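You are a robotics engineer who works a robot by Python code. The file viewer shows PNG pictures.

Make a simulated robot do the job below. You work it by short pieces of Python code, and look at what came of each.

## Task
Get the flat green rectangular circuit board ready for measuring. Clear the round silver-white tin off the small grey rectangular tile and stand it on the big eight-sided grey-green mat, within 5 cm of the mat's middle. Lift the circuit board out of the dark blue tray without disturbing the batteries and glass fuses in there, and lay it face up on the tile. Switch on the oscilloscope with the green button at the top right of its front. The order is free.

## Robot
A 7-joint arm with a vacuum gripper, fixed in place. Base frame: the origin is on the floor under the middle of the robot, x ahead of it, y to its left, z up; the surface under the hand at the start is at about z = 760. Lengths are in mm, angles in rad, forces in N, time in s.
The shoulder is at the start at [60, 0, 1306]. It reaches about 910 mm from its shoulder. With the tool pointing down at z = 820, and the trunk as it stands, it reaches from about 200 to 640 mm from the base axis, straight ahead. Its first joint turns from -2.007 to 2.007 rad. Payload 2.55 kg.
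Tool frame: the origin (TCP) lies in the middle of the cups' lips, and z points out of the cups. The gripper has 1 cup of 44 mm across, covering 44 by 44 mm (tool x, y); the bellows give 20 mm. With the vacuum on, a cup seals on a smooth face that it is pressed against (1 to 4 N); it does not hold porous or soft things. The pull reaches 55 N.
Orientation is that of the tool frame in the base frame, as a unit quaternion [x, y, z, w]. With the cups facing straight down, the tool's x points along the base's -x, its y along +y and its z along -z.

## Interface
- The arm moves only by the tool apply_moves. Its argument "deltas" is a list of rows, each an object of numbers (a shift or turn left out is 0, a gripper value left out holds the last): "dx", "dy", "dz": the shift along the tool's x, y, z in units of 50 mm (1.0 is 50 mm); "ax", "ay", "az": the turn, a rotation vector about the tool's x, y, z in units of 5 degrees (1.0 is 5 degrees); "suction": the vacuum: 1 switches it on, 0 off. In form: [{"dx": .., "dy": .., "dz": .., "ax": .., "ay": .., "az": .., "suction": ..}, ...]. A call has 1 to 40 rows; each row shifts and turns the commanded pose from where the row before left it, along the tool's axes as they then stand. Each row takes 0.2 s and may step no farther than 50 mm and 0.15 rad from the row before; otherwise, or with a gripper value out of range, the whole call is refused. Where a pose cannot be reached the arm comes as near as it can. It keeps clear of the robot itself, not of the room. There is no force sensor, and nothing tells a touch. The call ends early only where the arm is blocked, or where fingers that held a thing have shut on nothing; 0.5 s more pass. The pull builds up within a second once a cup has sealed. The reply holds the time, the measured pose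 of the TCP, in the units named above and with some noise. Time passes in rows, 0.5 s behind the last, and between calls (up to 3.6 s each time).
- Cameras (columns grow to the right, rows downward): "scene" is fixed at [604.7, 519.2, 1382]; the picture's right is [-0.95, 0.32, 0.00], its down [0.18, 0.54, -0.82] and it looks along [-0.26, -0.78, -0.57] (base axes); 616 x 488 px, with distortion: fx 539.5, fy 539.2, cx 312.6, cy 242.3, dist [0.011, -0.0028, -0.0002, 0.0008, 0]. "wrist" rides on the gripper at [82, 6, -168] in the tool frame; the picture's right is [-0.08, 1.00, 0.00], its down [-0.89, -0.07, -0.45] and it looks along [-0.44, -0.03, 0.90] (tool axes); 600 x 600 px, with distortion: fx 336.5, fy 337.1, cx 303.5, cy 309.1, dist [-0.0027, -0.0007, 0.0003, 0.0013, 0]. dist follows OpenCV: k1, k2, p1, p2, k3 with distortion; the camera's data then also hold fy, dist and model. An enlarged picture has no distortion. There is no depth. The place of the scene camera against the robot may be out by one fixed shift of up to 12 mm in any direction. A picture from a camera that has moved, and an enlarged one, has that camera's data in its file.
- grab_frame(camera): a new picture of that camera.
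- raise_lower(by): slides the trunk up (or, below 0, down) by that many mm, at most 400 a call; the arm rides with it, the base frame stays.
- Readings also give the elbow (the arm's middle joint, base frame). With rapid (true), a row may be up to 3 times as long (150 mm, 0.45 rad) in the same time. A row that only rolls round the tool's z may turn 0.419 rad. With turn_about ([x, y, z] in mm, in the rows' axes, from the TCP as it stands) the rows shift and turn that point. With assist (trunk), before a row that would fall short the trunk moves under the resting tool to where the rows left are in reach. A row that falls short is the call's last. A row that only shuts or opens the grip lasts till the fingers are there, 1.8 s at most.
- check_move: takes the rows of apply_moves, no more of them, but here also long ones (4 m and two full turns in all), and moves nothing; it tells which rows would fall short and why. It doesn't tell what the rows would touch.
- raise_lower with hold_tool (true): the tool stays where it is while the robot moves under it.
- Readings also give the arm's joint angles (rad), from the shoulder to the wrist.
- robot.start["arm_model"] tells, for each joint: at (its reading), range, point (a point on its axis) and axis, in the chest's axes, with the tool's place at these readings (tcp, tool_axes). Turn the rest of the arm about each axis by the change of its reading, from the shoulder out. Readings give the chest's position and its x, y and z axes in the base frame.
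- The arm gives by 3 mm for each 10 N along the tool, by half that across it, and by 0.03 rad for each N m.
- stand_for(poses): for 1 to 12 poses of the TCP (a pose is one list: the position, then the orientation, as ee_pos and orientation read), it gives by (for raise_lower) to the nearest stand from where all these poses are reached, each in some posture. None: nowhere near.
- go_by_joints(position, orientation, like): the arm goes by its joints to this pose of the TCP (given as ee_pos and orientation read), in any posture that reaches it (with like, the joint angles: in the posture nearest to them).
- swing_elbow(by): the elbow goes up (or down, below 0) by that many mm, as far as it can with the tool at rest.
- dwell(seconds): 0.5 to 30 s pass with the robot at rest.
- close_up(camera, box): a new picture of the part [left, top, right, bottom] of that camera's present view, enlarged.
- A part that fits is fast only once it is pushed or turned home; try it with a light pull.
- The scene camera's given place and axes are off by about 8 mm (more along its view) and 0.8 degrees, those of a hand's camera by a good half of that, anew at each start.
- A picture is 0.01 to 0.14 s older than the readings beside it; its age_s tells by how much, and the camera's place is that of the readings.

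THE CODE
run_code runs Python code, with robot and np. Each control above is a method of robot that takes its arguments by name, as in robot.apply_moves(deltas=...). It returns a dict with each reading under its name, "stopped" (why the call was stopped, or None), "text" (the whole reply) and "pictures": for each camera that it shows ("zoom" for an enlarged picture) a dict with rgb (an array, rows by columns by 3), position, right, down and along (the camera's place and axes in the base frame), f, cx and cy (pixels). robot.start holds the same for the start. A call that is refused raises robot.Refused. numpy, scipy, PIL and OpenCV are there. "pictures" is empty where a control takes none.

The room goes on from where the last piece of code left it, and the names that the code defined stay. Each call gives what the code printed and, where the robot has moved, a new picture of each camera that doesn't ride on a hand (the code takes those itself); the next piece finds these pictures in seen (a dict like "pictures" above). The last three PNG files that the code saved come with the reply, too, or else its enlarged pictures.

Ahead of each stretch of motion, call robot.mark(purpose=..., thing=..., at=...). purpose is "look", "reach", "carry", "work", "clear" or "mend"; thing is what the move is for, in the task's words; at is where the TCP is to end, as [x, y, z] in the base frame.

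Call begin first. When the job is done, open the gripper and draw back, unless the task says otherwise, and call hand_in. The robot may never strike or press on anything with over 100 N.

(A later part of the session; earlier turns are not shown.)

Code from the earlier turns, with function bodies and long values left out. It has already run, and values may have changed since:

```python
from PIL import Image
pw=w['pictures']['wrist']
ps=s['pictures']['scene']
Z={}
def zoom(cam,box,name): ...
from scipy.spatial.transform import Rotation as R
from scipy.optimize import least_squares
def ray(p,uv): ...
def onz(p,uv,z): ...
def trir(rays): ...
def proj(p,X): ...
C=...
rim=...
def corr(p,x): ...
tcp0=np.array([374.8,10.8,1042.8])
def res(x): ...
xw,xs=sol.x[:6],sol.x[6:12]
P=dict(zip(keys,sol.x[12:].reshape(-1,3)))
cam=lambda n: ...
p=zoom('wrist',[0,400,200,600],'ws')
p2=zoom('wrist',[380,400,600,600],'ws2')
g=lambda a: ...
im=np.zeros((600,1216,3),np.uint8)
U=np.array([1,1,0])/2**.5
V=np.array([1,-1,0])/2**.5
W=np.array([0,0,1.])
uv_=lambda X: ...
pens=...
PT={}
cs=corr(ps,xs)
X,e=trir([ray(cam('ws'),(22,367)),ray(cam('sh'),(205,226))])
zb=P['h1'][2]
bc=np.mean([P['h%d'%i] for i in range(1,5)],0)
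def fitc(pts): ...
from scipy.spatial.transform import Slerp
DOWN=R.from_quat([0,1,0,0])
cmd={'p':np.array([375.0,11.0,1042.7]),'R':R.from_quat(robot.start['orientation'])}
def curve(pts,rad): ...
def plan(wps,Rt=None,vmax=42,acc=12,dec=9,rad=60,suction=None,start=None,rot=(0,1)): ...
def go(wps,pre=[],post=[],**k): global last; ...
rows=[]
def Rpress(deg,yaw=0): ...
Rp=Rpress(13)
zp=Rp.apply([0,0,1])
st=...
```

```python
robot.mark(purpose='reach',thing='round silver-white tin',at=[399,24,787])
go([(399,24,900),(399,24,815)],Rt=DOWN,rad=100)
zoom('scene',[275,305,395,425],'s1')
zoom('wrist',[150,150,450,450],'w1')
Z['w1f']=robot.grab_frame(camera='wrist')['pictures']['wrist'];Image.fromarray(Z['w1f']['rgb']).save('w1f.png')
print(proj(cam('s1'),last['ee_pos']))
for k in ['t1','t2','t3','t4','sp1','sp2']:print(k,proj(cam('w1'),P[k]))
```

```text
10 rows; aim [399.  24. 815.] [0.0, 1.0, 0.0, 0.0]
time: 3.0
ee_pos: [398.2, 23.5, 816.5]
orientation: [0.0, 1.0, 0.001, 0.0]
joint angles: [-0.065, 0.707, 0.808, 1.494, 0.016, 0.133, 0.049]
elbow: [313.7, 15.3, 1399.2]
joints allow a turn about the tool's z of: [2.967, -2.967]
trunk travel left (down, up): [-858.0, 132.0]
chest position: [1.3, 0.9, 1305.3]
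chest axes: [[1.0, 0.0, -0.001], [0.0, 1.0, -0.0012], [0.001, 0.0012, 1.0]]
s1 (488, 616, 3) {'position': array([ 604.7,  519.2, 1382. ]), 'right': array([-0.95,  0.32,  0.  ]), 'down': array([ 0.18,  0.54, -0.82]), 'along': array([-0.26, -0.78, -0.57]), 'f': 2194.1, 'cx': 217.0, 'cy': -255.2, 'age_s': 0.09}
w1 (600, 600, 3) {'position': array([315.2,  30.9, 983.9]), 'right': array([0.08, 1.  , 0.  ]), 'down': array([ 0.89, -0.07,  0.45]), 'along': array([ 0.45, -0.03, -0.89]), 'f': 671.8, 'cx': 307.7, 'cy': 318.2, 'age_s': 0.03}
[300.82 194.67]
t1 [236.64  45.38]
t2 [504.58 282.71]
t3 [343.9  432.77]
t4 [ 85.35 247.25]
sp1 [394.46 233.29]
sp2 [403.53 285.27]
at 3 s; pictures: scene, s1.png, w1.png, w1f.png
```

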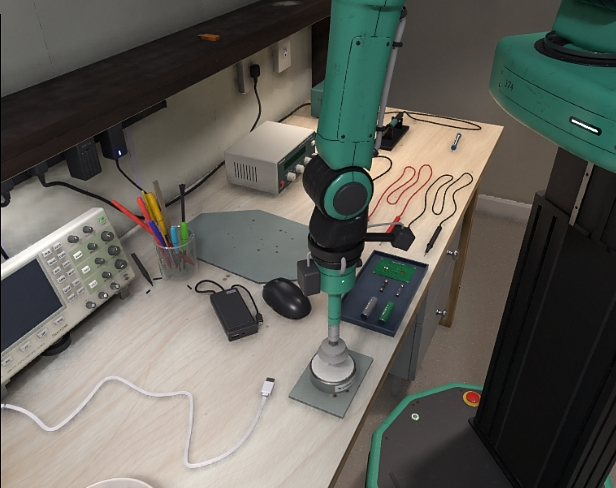

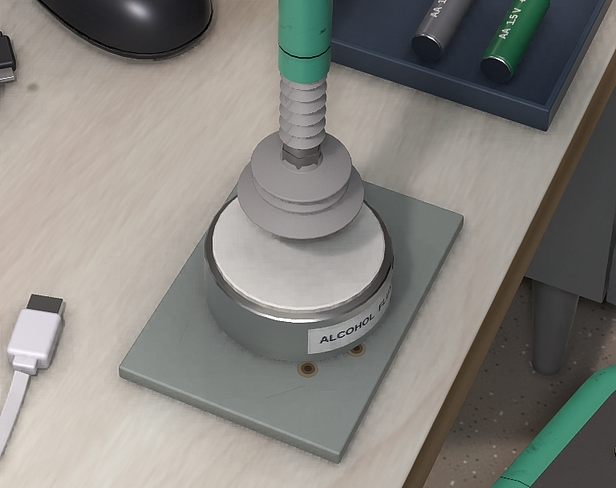

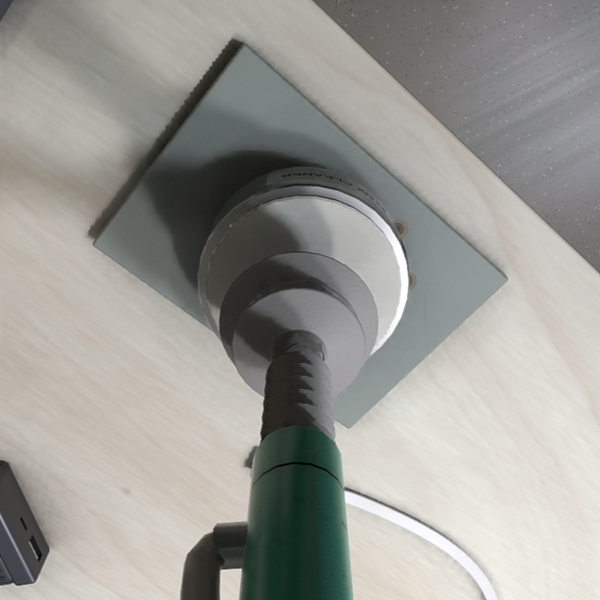

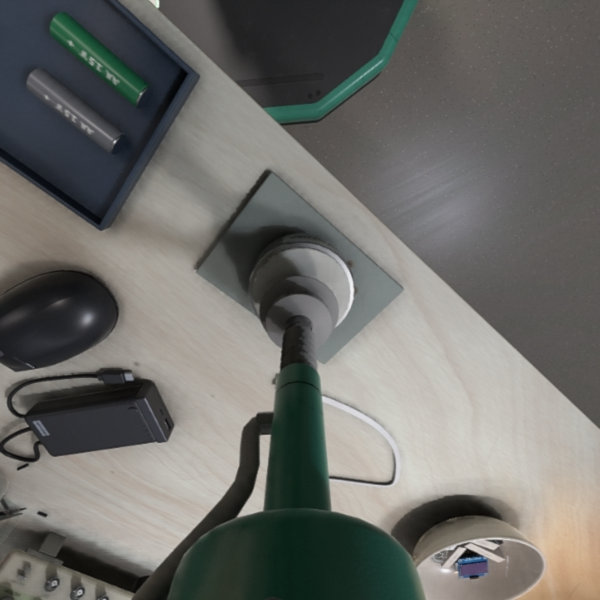

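```python
ee1=np.array(last['ee_pos'])
go([(398.5,25,786)],suction=1,dec=6,post=[{'suction':1}]*2)
zoom('scene',[275,305,395,425],'s2')
zoom('wrist',[150,150,450,450],'w2')
print(proj(cam('s2'),last['ee_pos']))
```

```text
4 rows; aim [398.5  25.  786. ] [0.0, 1.0, 0.0, 0.0]
time: 4.3
ee_pos: [396.8, 23.9, 790.5]
orientation: [0.0, 1.0, 0.0, 0.001]
joint angles: [-0.07, 0.805, 0.806, 1.415, 0.01, 0.117, 0.059]
elbow: [328.2, 18.3, 1370.7]
joints allow a turn about the tool's z of: [5.76, -2.967]
trunk travel left (down, up): [-858.0, 132.0]
chest position: [-3.6, 2.5, 1305.4]
chest axes: [[1.0, 0.0, 0.0027], [0.0, 1.0, -0.001], [-0.0027, 0.001, 1.0]]
s2 (488, 616, 3) {'position': array([ 604.7,  519.2, 1382. ]), 'right': array([-0.95,  0.32,  0.  ]), 'down': array([ 0.18,  0.54, -0.82]), 'along': array([-0.26, -0.78, -0.57]), 'f': 2194.1, 'cx': 217.0, 'cy': -255.2, 'age_s': 0.071}
w2 (600, 600, 3) {'position': array([314.2,  32.3, 959.3]), 'right': array([0.08, 1.  , 0.  ]), 'down': array([ 0.89, -0.07,  0.45]), 'along': array([ 0.45, -0.03, -0.89]), 'f': 671.8, 'cx': 307.7, 'cy': 318.2, 'age_s': 0.045}
[303.72 245.59]
at 4 s; pictures: scene, s2.png, w2.png
```

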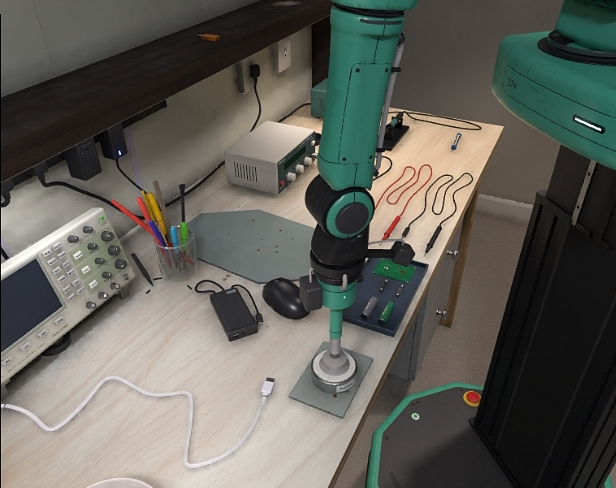

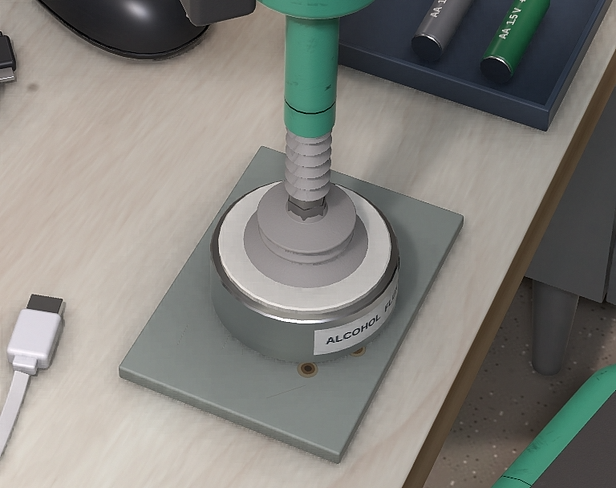

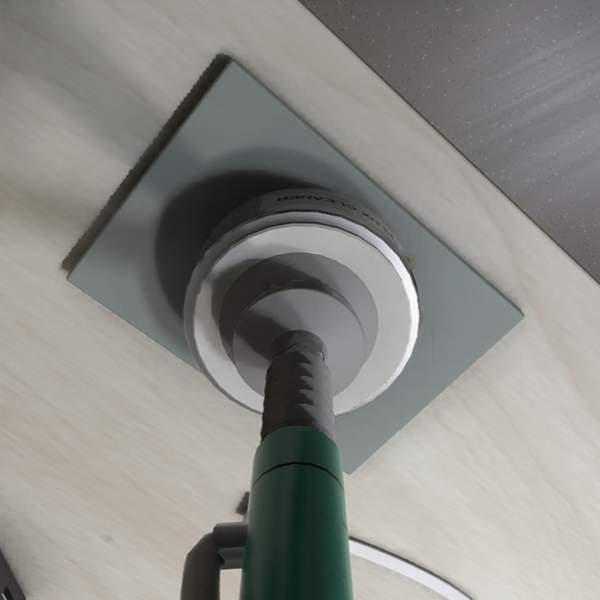

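```python
robot.mark(purpose='carry',thing='round silver-white tin',at=[412,-339,790])
go([(398.5,25,815),(399,15,835)],suction=1,acc=9,dec=20)
zoom('scene',[265,285,405,425],'s3')
zoom('wrist',[150,150,450,450],'w3')
```

```text
4 rows; aim [399.  15. 835.] [0.0, 1.0, 0.0, 0.0]
time: 6.2
ee_pos: [398.3, 14.5, 835.6]
orientation: [0.0, 1.0, 0.0, 0.0]
joint angles: [-0.038, 0.649, 0.798, 1.536, 0.007, 0.161, 0.033]
elbow: [314.1, 12.1, 1413.0]
joints allow a turn about the tool's z of: [2.967, -2.967]
trunk travel left (down, up): [-858.0, 132.0]
chest position: [-2.1, 1.8, 1305.5]
chest axes: [[1.0, 0.0, 0.0018], [0.0, 1.0, -0.0011], [-0.0018, 0.0011, 1.0]]
s3 (488, 616, 3) {'position': array([ 604.7,  519.2, 1382. ]), 'right': array([-0.95,  0.32,  0.  ]), 'down': array([ 0.18,  0.54, -0.82]), 'along': array([-0.26, -0.78, -0.57]), 'f': 1879.9, 'cx': 230.0, 'cy': -148.8, 'age_s': 0.091}
w3 (600, 600, 3) {'position': array([ 316.3,   21.1, 1004. ]), 'right': array([ 0.08,  1.  , -0.  ]), 'down': array([ 0.89, -0.07,  0.45]), 'along': array([ 0.44, -0.04, -0.89]), 'f': 671.8, 'cx': 307.7, 'cy': 318.2, 'age_s': 0.031}
at 6 s; pictures: scene, s3.png, w3.png
```

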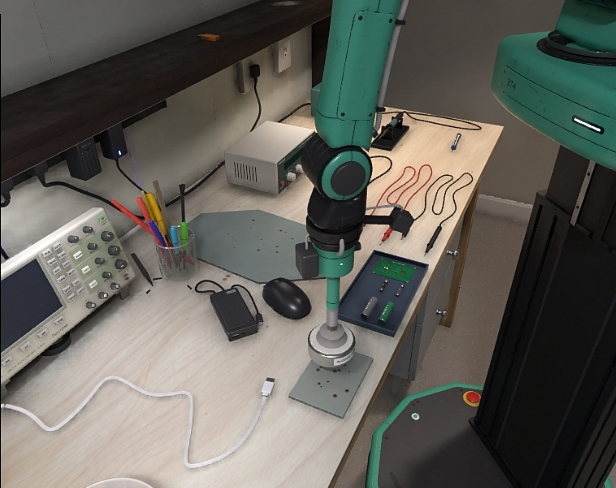

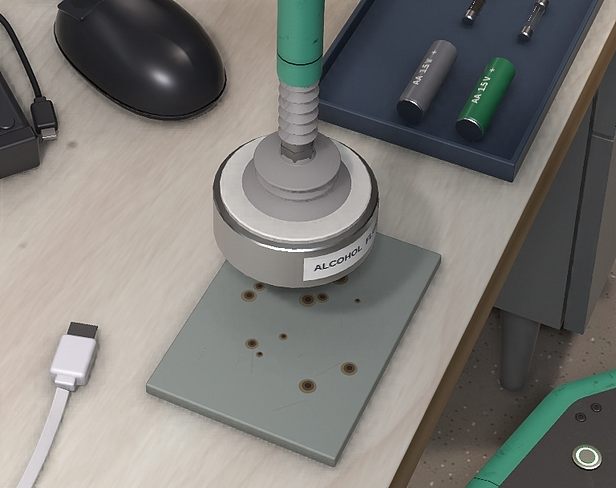

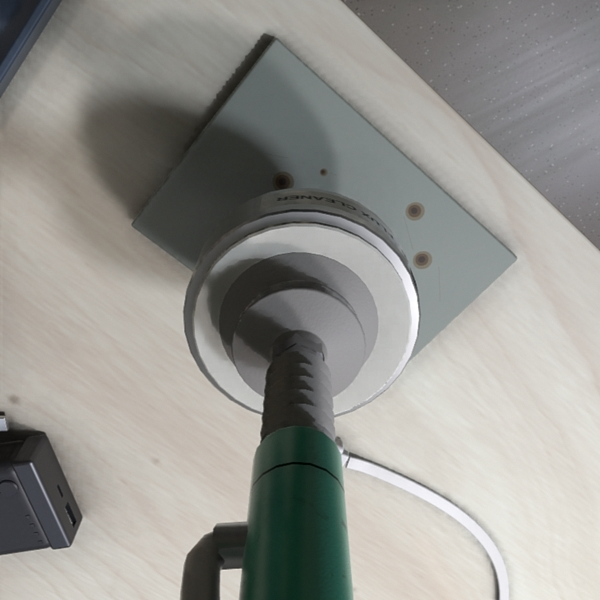

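```python
go([(400,-50,868),(410,-337,868),(410,-337,802)],suction=1,rad=70)
ee4=np.array(last['ee_pos'])
zoom('scene',[200,180,320,300],'s4')
zoom('wrist',[150,150,450,450],'w4')
Z['w4f']=robot.grab_frame(camera='wrist')['pictures']['wrist'];Image.fromarray(Z['w4f']['rgb']).resize((1200,1200),Image.LANCZOS).save('w4f.png')
print(proj(cam('s4'),last['ee_pos']))
for i in range(1,11):print(i,proj(cam('w4'),P['m%d'%i]))
```

```text
14 rows; aim [ 410. -337.  802.] [0.0, 1.0, 0.0, 0.0]
time: 9.3
ee_pos: [408.9, -336.9, 800.8]
orientation: [0.0, 1.0, 0.0, 0.001]
joint angles: [0.77, 1.136, 0.499, 0.97, 0.002, 0.538, -0.771]
elbow: [276.0, -203.4, 1327.8]
joints allow a turn about the tool's z of: [3.665, -2.094]
trunk travel left (down, up): [-858.0, 132.0]
chest position: [-3.6, 2.3, 1305.4]
chest axes: [[1.0, 0.0, 0.002], [0.0, 1.0, -0.0019], [-0.002, 0.0019, 1.0]]
s4 (488, 616, 3) {'position': array([ 604.7,  519.2, 1382. ]), 'right': array([-0.95,  0.32,  0.  ]), 'down': array([ 0.18,  0.54, -0.82]), 'along': array([-0.26, -0.78, -0.57]), 'f': 2191.1, 'cx': 521.6, 'cy': 253.0, 'age_s': 0.037}
w4 (600, 600, 3) {'position': array([ 326.3, -331.7,  969.8]), 'right': array([ 0.08,  1.  , -0.  ]), 'down': array([ 0.89, -0.07,  0.45]), 'along': array([ 0.45, -0.04, -0.89]), 'f': 671.8, 'cx': 307.7, 'cy': 318.2, 'age_s': 0.044}
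[315.55 203.9 ]
1 [299.97  80.32]
2 [204.41 109.6 ]
3 [178.71 140.23]
4 [359.   202.69]
5 [417.89 214.67]
6 [361.93 311.  ]
7 [256.22 278.02]
8 [115.65 317.36]
9 [160.48 434.58]
10 [301.98 422.43]
at 9 s; pictures: scene, s4.png, w4.png, w4f.png
```

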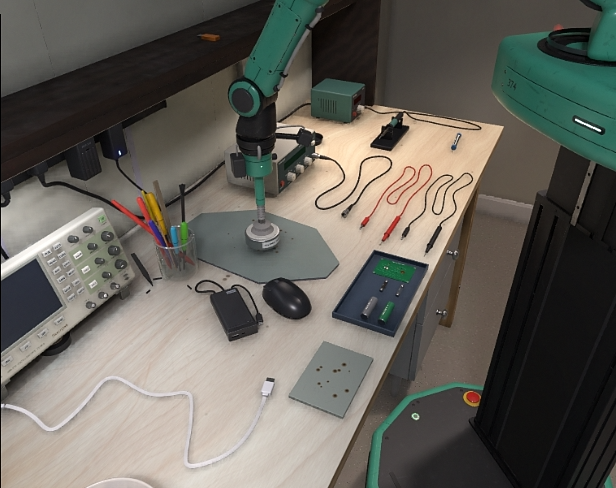

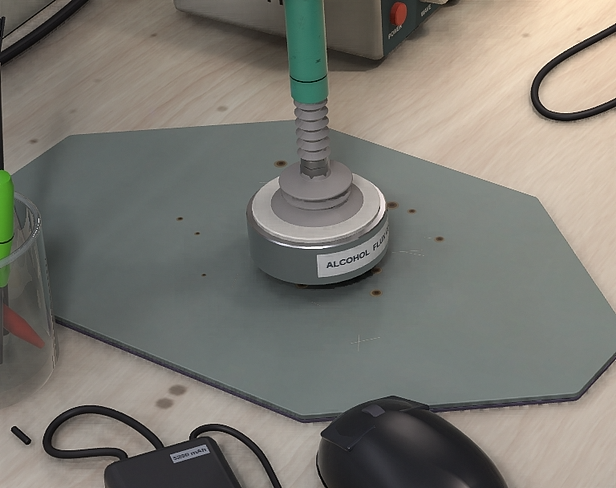

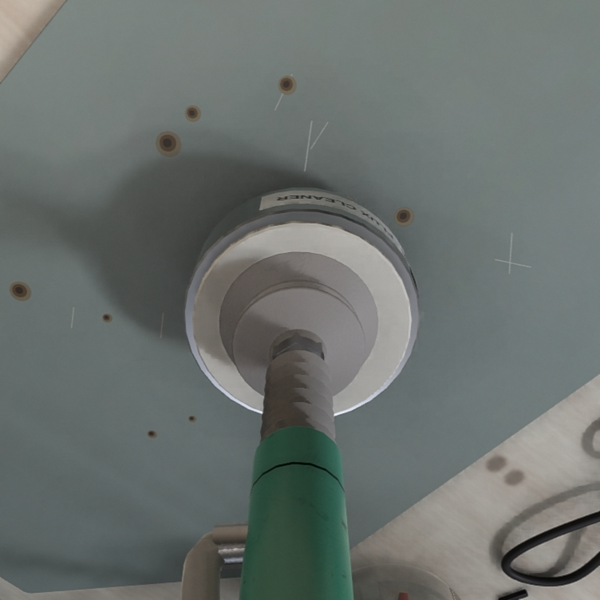

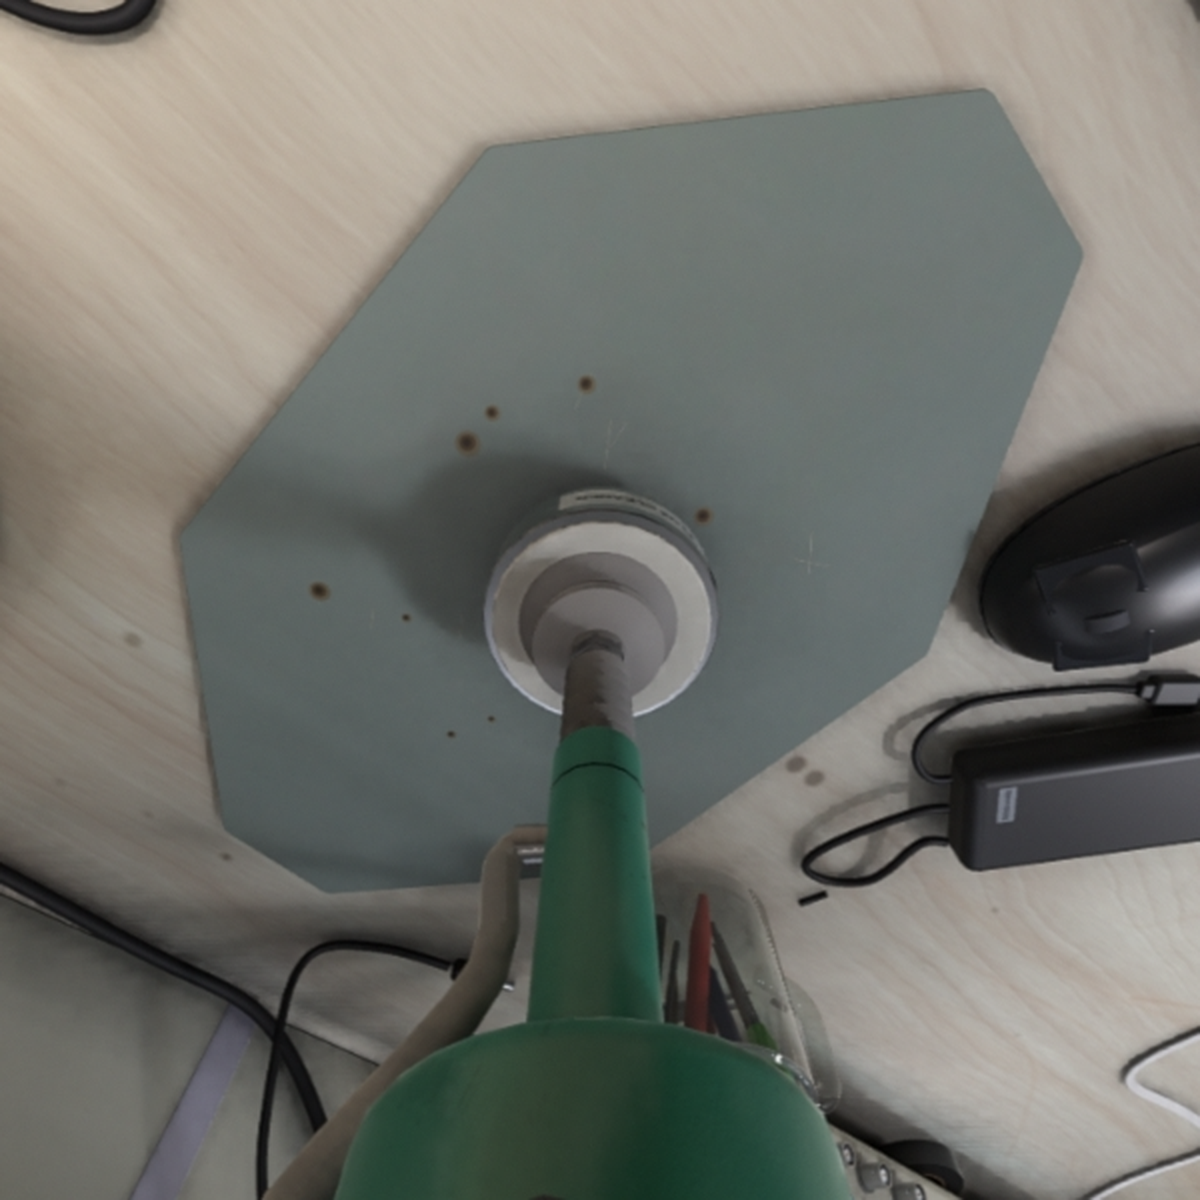

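```python
def add(n,d):
    for k,uv in d.items():C.setdefault(k,[]).append((n,uv))
add('w1',dict(t1=(243,41),t2=(508,278),t3=(349,428),t4=(94,244)))
add('w2',dict(t1=(232,59),t2=(525,315),t3=(348,475),t4=(67,279)))
add('w3',dict(t1=(275,37),t2=(517,257),t4=(133,226),sp1=(414,210),sp2=(422,259)))
add('w4',dict(m1=(286.5,84.5),m2=(192.5,113),m3=(168,143),m5=(403.5,215.5),m8=(107,317.5),m9=(151.5,434),d1=(496,464),d2=(514.5,477.5)))
add('wm',dict(mA=(280,29),mB=(377,115),mC=(398,374)));add('w4f',dict(mA=(494,44),mB=(541,127),mC=(464,327.5)))
frame={n:'0' for n in ['wb','wt','wo','wc','wm','wp','ws','ws2']}
fr=lambda n:frame.get(n,n)
cups=[('s1',(300.5,194.5),ee1),('s2',(305.5,244.5),np.array([396.7,24.5,790.7])),('s4',(317.5,201.5),ee4)]
groups=[['h1','h2','h3','h4'],['t1','t2','t3','t4'],['m%d'%i for i in range(1,11)],['run','auto'],['once','math'],['ext','b1','b2']]
zknown={'tin':790.7}
def ba():
    global xw,xs,P,FX,SD
    keys=list(C);frs=sorted({fr(n) for k in keys for n,_ in C[k] if n[0]=='w'});names={n for k in keys for n,_ in C[k]}|set(rim)|{c[0] for c in cups}
    X0=np.array([trir([ray(corr(Z[n],xw if n[0]=='w' else xs),uv) for n,uv in C[k]])[0] for k in keys]);o=12+6*len(frs)
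    def res(x):
        fx=dict(zip(frs,x[12:o].reshape(-1,6)))
        cams={n:corr(Z[n],(x[:6]+(fx[fr(n)] if n!='wc' else 0)) if n[0]=='w' else x[6:12]) for n in names}
        X=dict(zip(keys,x[o:].reshape(-1,3)));r=[]
        for k in keys:
            for n,uv in C[k]:r+=list((proj(cams[n],X[k])-uv)/(3 if k in('tin','sec','trig','mA','mB','mC') else 1.0))
        for n,pts in rim.items():
            for uv in pts: r.append((np.linalg.norm(onz(cams[n],uv,tcp0[2])-tcp0)-22)/1.2)
        for n,uv,e in cups:r+=list((proj(cams[n],e)-uv)/2)
        for g in groups:
            z=np.array([X[k][2] for k in g]);r+=list((z-z.mean())/0.3)
        for k,z in zknown.items():r.append((X[k][2]-z)/0.6)
        r+=list(x[:3]/2.7)+list(x[3:6]/0.0046)+list(x[6:9]/7)+list(x[9:12]/0.009)
        for f in frs:r+=list(fx[f][:3]/0.5)+list(fx[f][3:]/0.0015)
        return np.array(r)
    sol=least_squares(res,np.r_[xw,xs,np.zeros(o-12),X0.ravel()],x_scale='jac')
    xw,xs=sol.x[:6],sol.x[6:12];FX=dict(zip(frs,sol.x[12:o].reshape(-1,6)))
    print(xw[:3],np.degrees(xw[3:]),xs[:3],np.degrees(xs[3:]),sol.cost,len(sol.fun)-len(sol.x))
    P=dict(zip(keys,sol.x[o:].reshape(-1,3)));SD=dict(zip(keys,np.sqrt(np.diag(np.linalg.inv(sol.jac.T@sol.jac)))[o:].reshape(-1,3)))
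ba()
cam=lambda n:corr(Z[n],(xw+FX.get(fr(n),0)) if n[0]=='w' else xs)
for k in P:print(k,P[k],SD[k])
zm=P['m1'][2]
mc=[onz(cam('w4f'),np.array(uv)/2,zm) for uv in [(490,146),(988,88),(1082,254),(928,655),(325,892),(222,828),(181,534)]]+[onz(cam('wm'),(247,551),zm)]
matc=np.mean(mc,0);print(matc)
```

```text
[ 1.13 -2.04 -1.48] [0.18 0.36 0.07] [ 7.4  -3.95 -7.94] [-0.32  0.1   0.47] 32.441475225483714 139
h1 [ 160.23 -169.    765.43] [0.64 0.8  0.92]
h2 [ 192.08 -137.28  765.42] [0.57 0.72 0.9 ]
h3 [ 238.17 -183.32  765.42] [0.53 0.75 0.9 ]
h4 [ 206.2  -215.33  765.39] [0.58 0.83 0.92]
t1 [327.44  12.31 766.86] [0.43 0.47 0.6 ]
t2 [411.32  96.06 766.66] [0.47 0.5  0.58]
t3 [470.71  36.6  766.78] [0.48 0.48 0.59]
t4 [386.95 -46.49 767.01] [0.4  0.49 0.6 ]
sp1 [389.58  57.56 767.74] [0.45 0.48 0.66]
sp2 [408.76  60.34 768.07] [0.46 0.49 0.65]
tin [398.91  24.33 790.77] [0.69 0.75 0.55]
pow [ 684.72 -297.72  910.18] [0.82 0.99 0.92]
zoom [ 728.68 -245.56  881.56] [0.82 0.95 0.94]
ch2 [ 723.27 -239.99  855.35] [0.8  0.95 0.96]
ch1 [ 718.48 -235.47  827.48] [0.8  0.95 1.  ]
run [ 764.91 -221.74  911.95] [0.84 0.92 0.88]
auto [ 751.11 -234.9   912.21] [0.83 0.92 0.88]
once [ 749.68 -206.39  831.46] [0.8  0.91 0.93]
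math [ 735.92 -219.28  831.66] [0.79 0.9  0.93]
ext [ 685.01 -246.14  805.36] [0.74 0.88 0.91]
b2 [ 704.08 -227.01  805.43] [0.75 0.88 0.91]
b1 [ 723.62 -208.76  805.39] [0.76 0.88 0.91]
sec [ 679.09 -278.74  886.16] [1.45 1.88 1.72]
trig [ 703.67 -266.65  911.54] [1.45 1.79 1.58]
m1 [ 349.05 -336.62  765.99] [0.58 0.69 0.88]
m2 [ 354.91 -364.89  765.99] [0.61 0.74 0.9 ]
m3 [ 362.99 -373.58  766.01] [0.62 0.75 0.9 ]
m4 [ 386.08 -321.32  766.  ] [0.65 0.82 0.9 ]
m5 [ 391.23 -303.33  765.96] [0.56 0.65 0.86]
m6 [ 423.23 -321.88  766.03] [0.66 0.82 0.9 ]
m7 [ 408.64 -355.61  766.04] [0.69 0.87 0.9 ]
m8 [ 419.15 -403.93  766.  ] [0.69 0.83 0.9 ]
m9 [ 467.76 -397.44  766.02] [0.73 0.83 0.89]
m10 [ 466.39 -345.31  766.01] [0.7  0.87 0.9 ]
d1 [ 496.56 -267.91  760.69] [0.62 0.71 0.87]
d2 [ 503.81 -260.33  760.89] [0.61 0.71 0.87]
mA [ 287.93 -231.12  761.67] [1.01 1.15 2.18]
mB [ 326.08 -199.88  762.42] [1.04 1.18 2.18]
mC [ 447.66 -225.78  764.48] [1.61 1.44 2.66]
[ 416.16 -348.78  765.99]
at 9 s; pictures: none, as the robot has not moved
```

```python
go([(413,-342,789)],suction=1,acc=6,dec=4)
zoom('scene',[230,205,300,275],'s5')
zoom('wrist',[150,150,450,450],'w5')
```

```text
4 rows; aim [ 413. -342.  789.] [0.0, 1.0, 0.0, 0.0]
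time: 10.2
ee_pos: [412.4, -341.9, 789.2]
orientation: [0.0, 1.0, 0.0, 0.001]
joint angles: [0.771, 1.194, 0.476, 0.922, 0.002, 0.553, -0.773]
elbow: [275.1, -208.7, 1312.9]
joints allow a turn about the tool's z of: [3.665, -2.094]
trunk travel left (down, up): [-858.0, 132.0]
chest position: [-4.0, 2.8, 1305.5]
chest axes: [[1.0, 0.0001, 0.0023], [0.0, 1.0, -0.0023], [-0.0023, 0.0023, 1.0]]
s5 (488, 616, 3) {'position': array([ 604.7,  519.2, 1382. ]), 'right': array([-0.95,  0.32,  0.  ]), 'down': array([ 0.18,  0.54, -0.82]), 'along': array([-0.26, -0.78, -0.57]), 'f': 3757.7, 'cx': 639.3, 'cy': 259.9, 'age_s': 0.057}
w5 (600, 600, 3) {'position': array([ 328.6, -335. ,  958.6]), 'right': array([0.08, 1.  , 0.  ]), 'down': array([ 0.89, -0.07,  0.45]), 'along': array([ 0.45, -0.04, -0.89]), 'f': 671.8, 'cx': 307.7, 'cy': 318.2, 'age_s': 0.03}
at 10 s; pictures: scene, s5.png, w5.png
```

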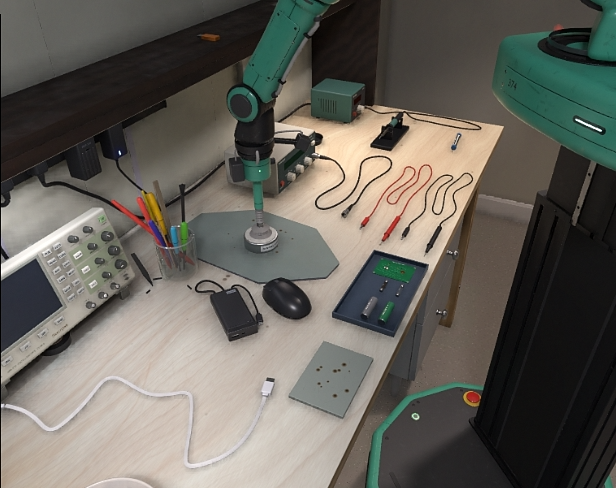

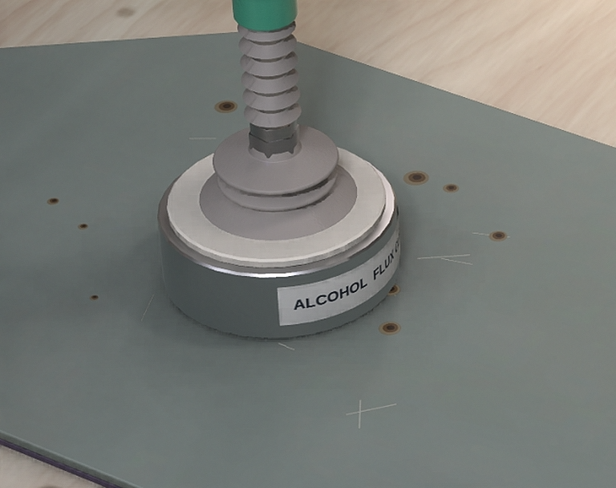

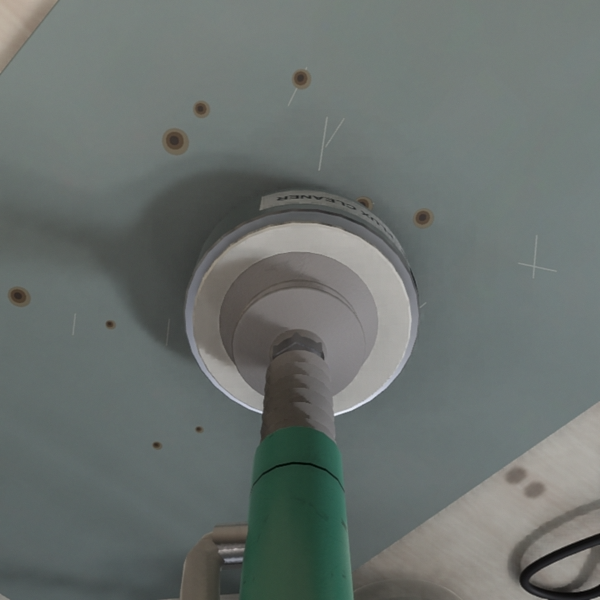

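```python
bc=np.mean([P['h%d'%i] for i in range(1,5)],0);print(bc)
robot.mark(purpose='clear',thing='round silver-white tin',at=[413,-342,812])
go([(413,-342,812)],pre=[{'suction':0}]*3,suction=0,acc=9,dec=25)
zoom('scene',[230,195,300,275],'s6')
rows,e=plan([(400,-332,835),(bc[0],bc[1],835),(bc[0],bc[1],805)],suction=0,rad=50)
print(robot.check_move(deltas=rows)['text'])
```

```text
[ 199.17 -176.23  765.41]
3 rows; aim [ 413. -342.  812.] [0.0, 1.0, 0.0, 0.0]
time: 12.9
ee_pos: [412.3, -341.3, 810.3]
orientation: [0.0, 1.0, 0.0, 0.0]
joint angles: [0.771, 1.101, 0.501, 0.993, 0.002, 0.546, -0.773]
elbow: [273.1, -206.0, 1333.9]
joints allow a turn about the tool's z of: [3.665, -2.094]
trunk travel left (down, up): [-858.0, 132.0]
chest position: [1.0, -0.9, 1304.4]
chest axes: [[1.0, 0.0, -0.0009], [0.0, 1.0, 0.0005], [0.0009, -0.0005, 1.0]]
s6 (488, 616, 3) {'position': array([ 604.7,  519.2, 1382. ]), 'right': array([-0.95,  0.32,  0.  ]), 'down': array([ 0.18,  0.54, -0.82]), 'along': array([-0.26, -0.78, -0.57]), 'f': 3288.9, 'cx': 598.0, 'cy': 288.2, 'age_s': 0.059}
every row is in reach
at 13 s; pictures: scene, s6.png
```

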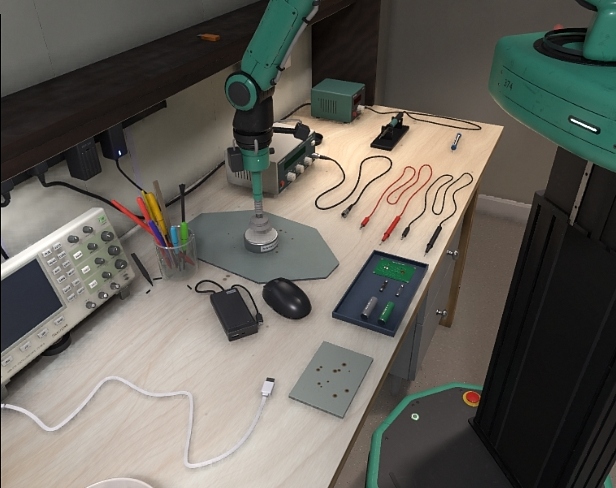

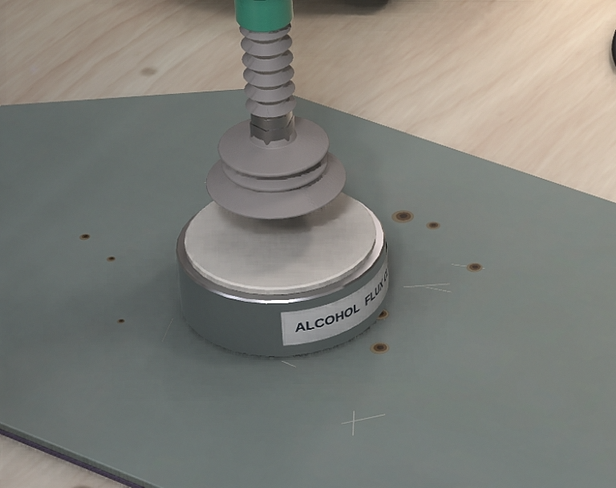

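```python
robot.mark(purpose='reach',thing='green circuit board',at=[float(bc[0]),float(bc[1]),765])
go([(400,-332,835),(bc[0]+8,bc[1]-6,838),(bc[0],bc[1],812)],suction=0,rad=50)
ee7=np.array(last['ee_pos'])
zoom('scene',[345,205,445,305],'s7')
zoom('wrist',[210,175,400,365],'w7')
print(proj(cam('s7'),ee7))
for i in range(1,5):print(i,proj(cam('w7'),P['h%d'%i]))
```

```text
11 rows; aim [ 199.17 -176.23  812.  ] [0.0, 1.0, 0.0, 0.0]
time: 15.8
ee_pos: [198.3, -176.4, 811.1]
orientation: [0.0, 1.0, 0.0, 0.001]
joint angles: [0.909, 0.59, 0.963, 1.765, -0.009, -0.178, -0.901]
elbow: [210.2, -191.5, 1402.8]
joints allow a turn about the tool's z of: [3.84, -2.094]
trunk travel left (down, up): [-858.0, 132.0]
chest position: [-0.2, 0.4, 1305.3]
chest axes: [[1.0, 0.0, -0.0002], [0.0, 1.0, 0.0001], [0.0002, -0.0001, 1.0]]
s7 (488, 616, 3) {'position': array([ 604.7,  519.2, 1382. ]), 'right': array([-0.95,  0.32,  0.  ]), 'down': array([ 0.18,  0.54, -0.82]), 'along': array([-0.26, -0.78, -0.57]), 'f': 2630.1, 'cx': -93.4, 'cy': 181.8, 'age_s': 0.085}
w7 (600, 600, 3) {'position': array([ 115.2, -169.2,  981.1]), 'right': array([0.08, 1.  , 0.  ]), 'down': array([ 0.89, -0.07,  0.45]), 'along': array([ 0.44, -0.03, -0.9 ]), 'f': 1061.2, 'cx': 295.7, 'cy': 423.2, 'age_s': 0.025}
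[317.4  219.64]
1 [301.19 160.71]
2 [459.64 297.72]
3 [265.46 497.95]
4 [109.38 384.21]
at 16 s; pictures: scene, s7.png, w7.png
```

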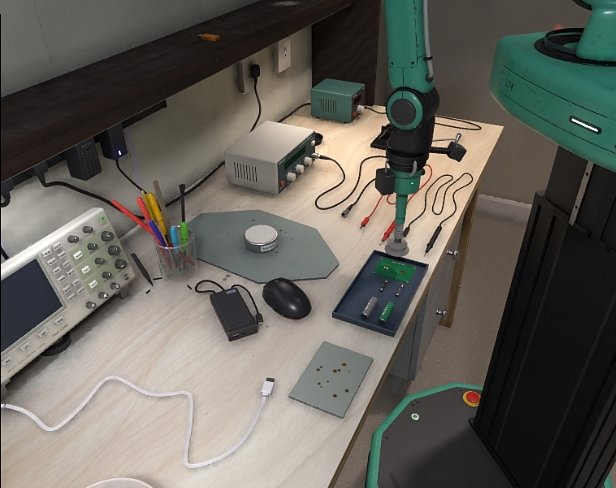

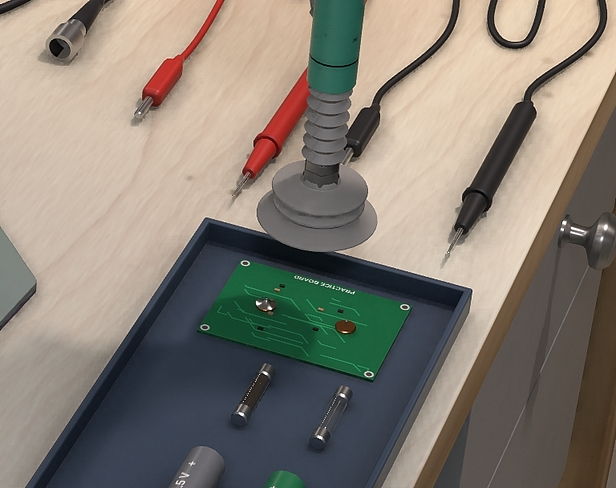

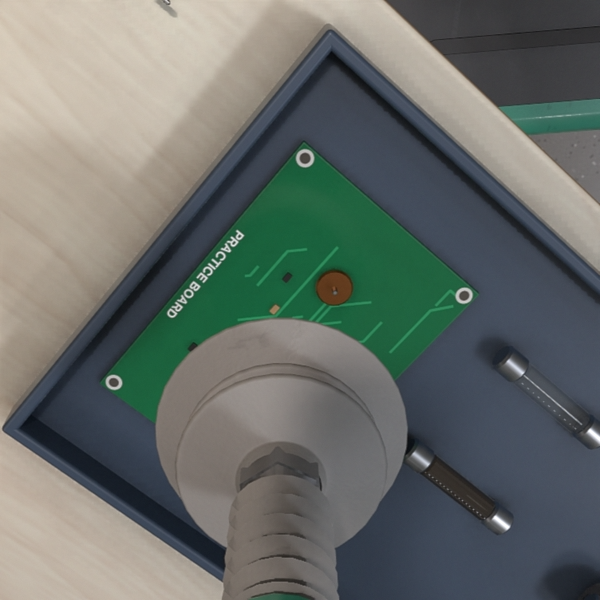

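```python
add('w7',dict(h1=(305,158),h2=(463.5,295.5),h4=(113.5,382)))
cups.append(('s7',(317,218),ee7))
zknown['m1']=765.3
ba()
bc=np.mean([P['h%d'%i] for i in range(1,5)],0);tc=np.mean([P['t%d'%i] for i in range(1,5)],0);print(bc,SD['h1'],tc)
zoom('scene',[372,250,420,288],'s7b')
```

```text
[ 1.12 -2.19 -1.26] [0.15 0.35 0.12] [ 7.04 -4.62 -7.85] [-0.37  0.13  0.51] 33.506450300605046 148
[ 199.14 -175.89  765.14] [0.47 0.57 0.65] [399.2   24.7  766.71]
s7b (488, 616, 3) {'position': array([ 604.7,  519.2, 1382. ]), 'right': array([-0.95,  0.32,  0.  ]), 'down': array([ 0.18,  0.54, -0.82]), 'along': array([-0.26, -0.78, -0.57]), 'f': 6929.3, 'cx': -762.8, 'cy': -99.1, 'age_s': 0.085}
at 16 s; pictures: s7b.png
```

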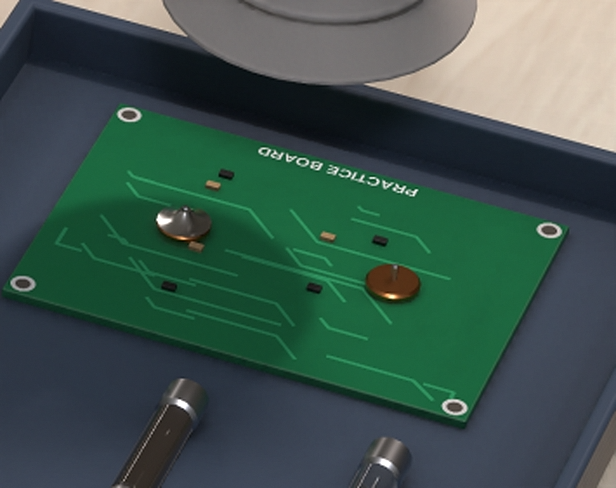

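```python
go([(199.8,-175.9,763.4)],suction=1,dec=4,acc=12,post=[{'suction':1}]*2)
zoom('scene',[355,230,435,310],'s8')
zoom('wrist',[210,215,400,405],'w8')
```

```text
6 rows; aim [ 199.8 -175.9  763.4] [0.0, 1.0, 0.0, 0.0]
time: 17.5
ee_pos: [200.7, -176.2, 765.6]
orientation: [-0.001, 1.0, 0.001, -0.001]
joint angles: [0.901, 0.77, 0.983, 1.6, -0.003, -0.209, -0.899]
elbow: [221.1, -204.4, 1356.3]
joints allow a turn about the tool's z of: [3.84, -2.094]
trunk travel left (down, up): [-858.0, 132.0]
chest position: [-1.4, 0.7, 1305.9]
chest axes: [[1.0, 0.0, 0.0004], [0.0, 1.0, -0.0006], [-0.0004, 0.0006, 1.0]]
s8 (488, 616, 3) {'position': array([ 604.7,  519.2, 1382. ]), 'right': array([-0.95,  0.32,  0.  ]), 'down': array([ 0.18,  0.54, -0.82]), 'along': array([-0.26, -0.78, -0.57]), 'f': 3285.7, 'cx': -193.3, 'cy': 75.0, 'age_s': 0.048}
w8 (600, 600, 3) {'position': array([ 116.4, -169.1,  933.2]), 'right': array([0.08, 1.  , 0.  ]), 'down': array([ 0.89, -0.07,  0.44]), 'along': array([ 0.44, -0.03, -0.9 ]), 'f': 1061.6, 'cx': 295.6, 'cy': 297.1, 'age_s': 0.054}
at 18 s; pictures: scene, s8.png, w8.png
```

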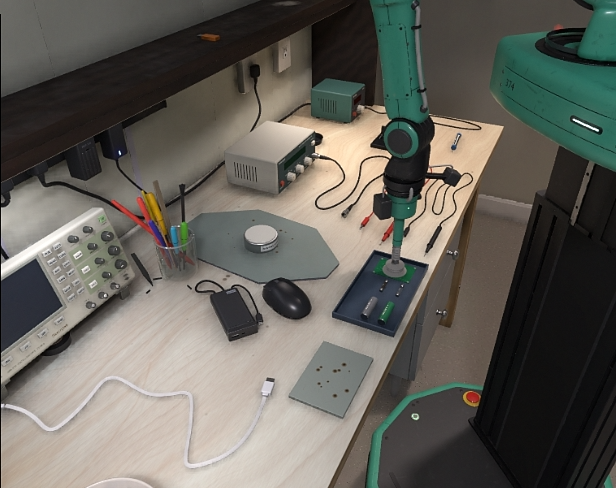

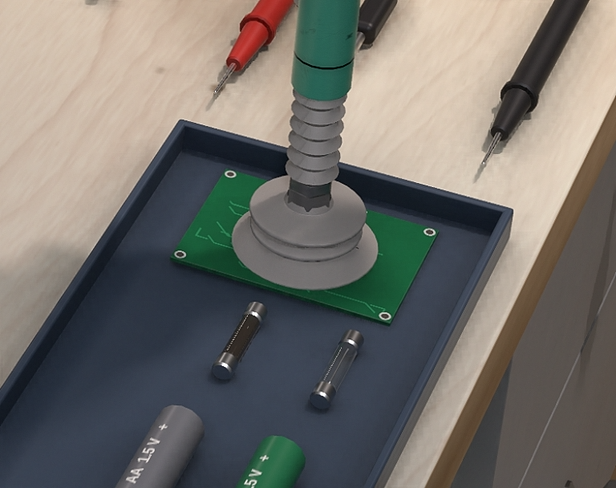

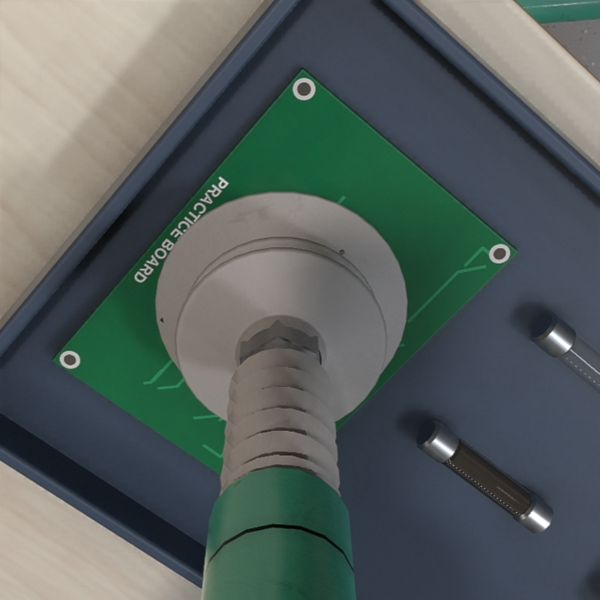

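```python
robot.mark(purpose='carry',thing='green circuit board',at=[400,24.5,768])
go([(199.8,-175.9,790),(204,-171.5,808)],suction=1,acc=8,dec=20,rad=15)
ee9=np.array(last['ee_pos'])
zoom('scene',[345,215,445,315],'s9')
zoom('wrist',[210,215,400,405],'w9')
```

```text
4 rows; aim [ 204.  -171.5  808. ] [0.0, 1.0, 0.0, 0.0]
time: 19.4
ee_pos: [203.6, -171.0, 808.1]
orientation: [0.0, 1.0, 0.001, 0.0]
joint angles: [0.876, 0.607, 0.965, 1.747, -0.007, -0.178, -0.869]
elbow: [217.0, -191.9, 1396.4]
joints allow a turn about the tool's z of: [3.84, -2.094]
trunk travel left (down, up): [-858.0, 132.0]
chest position: [-1.3, 0.9, 1305.8]
chest axes: [[1.0, 0.0, 0.0003], [0.0, 1.0, -0.0007], [-0.0003, 0.0007, 1.0]]
s9 (488, 616, 3) {'position': array([ 604.7,  519.2, 1382. ]), 'right': array([-0.95,  0.32,  0.  ]), 'down': array([ 0.18,  0.54, -0.82]), 'along': array([-0.26, -0.78, -0.57]), 'f': 2630.1, 'cx': -93.4, 'cy': 133.2, 'age_s': 0.087}
w9 (600, 600, 3) {'position': array([ 120.5, -165.4,  975.5]), 'right': array([0.08, 1.  , 0.  ]), 'down': array([ 0.89, -0.07,  0.45]), 'along': array([ 0.45, -0.03, -0.89]), 'f': 1061.6, 'cx': 295.6, 'cy': 297.1, 'age_s': 0.027}
at 19 s; pictures: scene, s9.png, w9.png
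```

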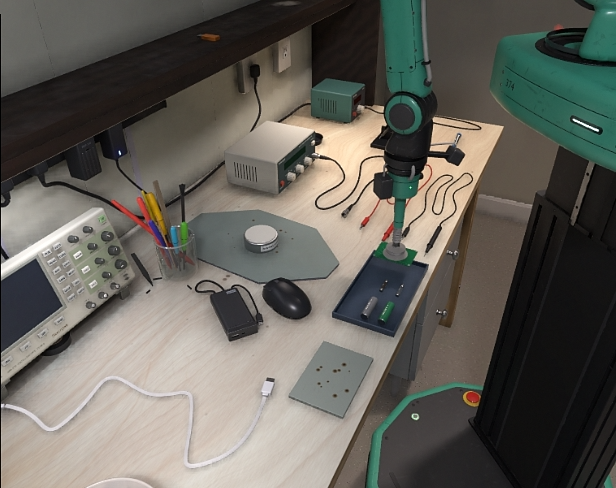

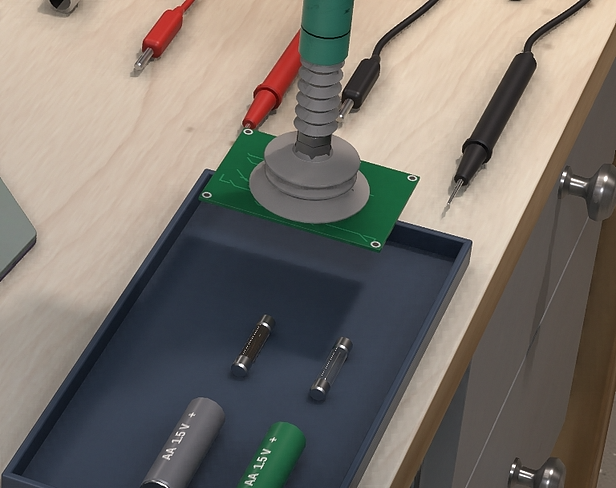

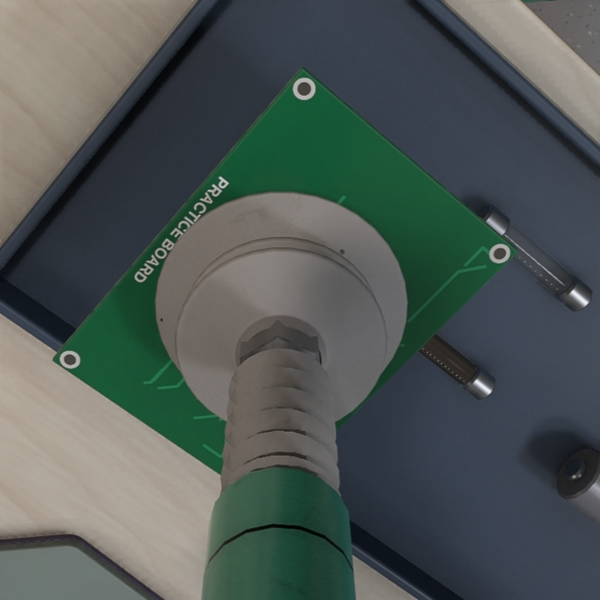

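```python
go([(230,-146,825),(400.3,25.2,825),(400.3,25.2,766.5)],suction=1,dec=5,rad=40)
zoom('scene',[275,320,395,430],'s10')
zoom('wrist',[150,150,450,450],'w10')
```

```text
14 rows; aim [400.3  25.2 766.5] [0.0, 1.0, 0.0, 0.0]
time: 22.9
ee_pos: [401.2, 24.3, 768.3]
orientation: [0.0, 1.0, 0.003, 0.0]
joint angles: [-0.066, 0.955, 0.66, 1.454, 0.079, 0.073, -0.014]
elbow: [343.8, 16.9, 1353.9]
joints allow a turn about the tool's z of: [5.76, -2.967]
trunk travel left (down, up): [-858.0, 132.0]
chest position: [-1.4, 1.1, 1305.9]
chest axes: [[1.0, 0.0, 0.0004], [0.0, 1.0, -0.0009], [-0.0004, 0.0009, 1.0]]
s10 (488, 616, 3) {'position': array([ 604.7,  519.2, 1382. ]), 'right': array([-0.95,  0.32,  0.  ]), 'down': array([ 0.18,  0.54, -0.82]), 'along': array([-0.26, -0.78, -0.57]), 'f': 2393.3, 'cx': 208.8, 'cy': -344.9, 'age_s': 0.085}
w10 (600, 600, 3) {'position': array([318.1,  32.4, 936.9]), 'right': array([0.08, 1.  , 0.01]), 'down': array([ 0.89, -0.07,  0.44]), 'along': array([ 0.44, -0.03, -0.9 ]), 'f': 671.8, 'cx': 307.7, 'cy': 318.2, 'age_s': 0.025}
at 23 s; pictures: scene, s10.png, w10.png
```

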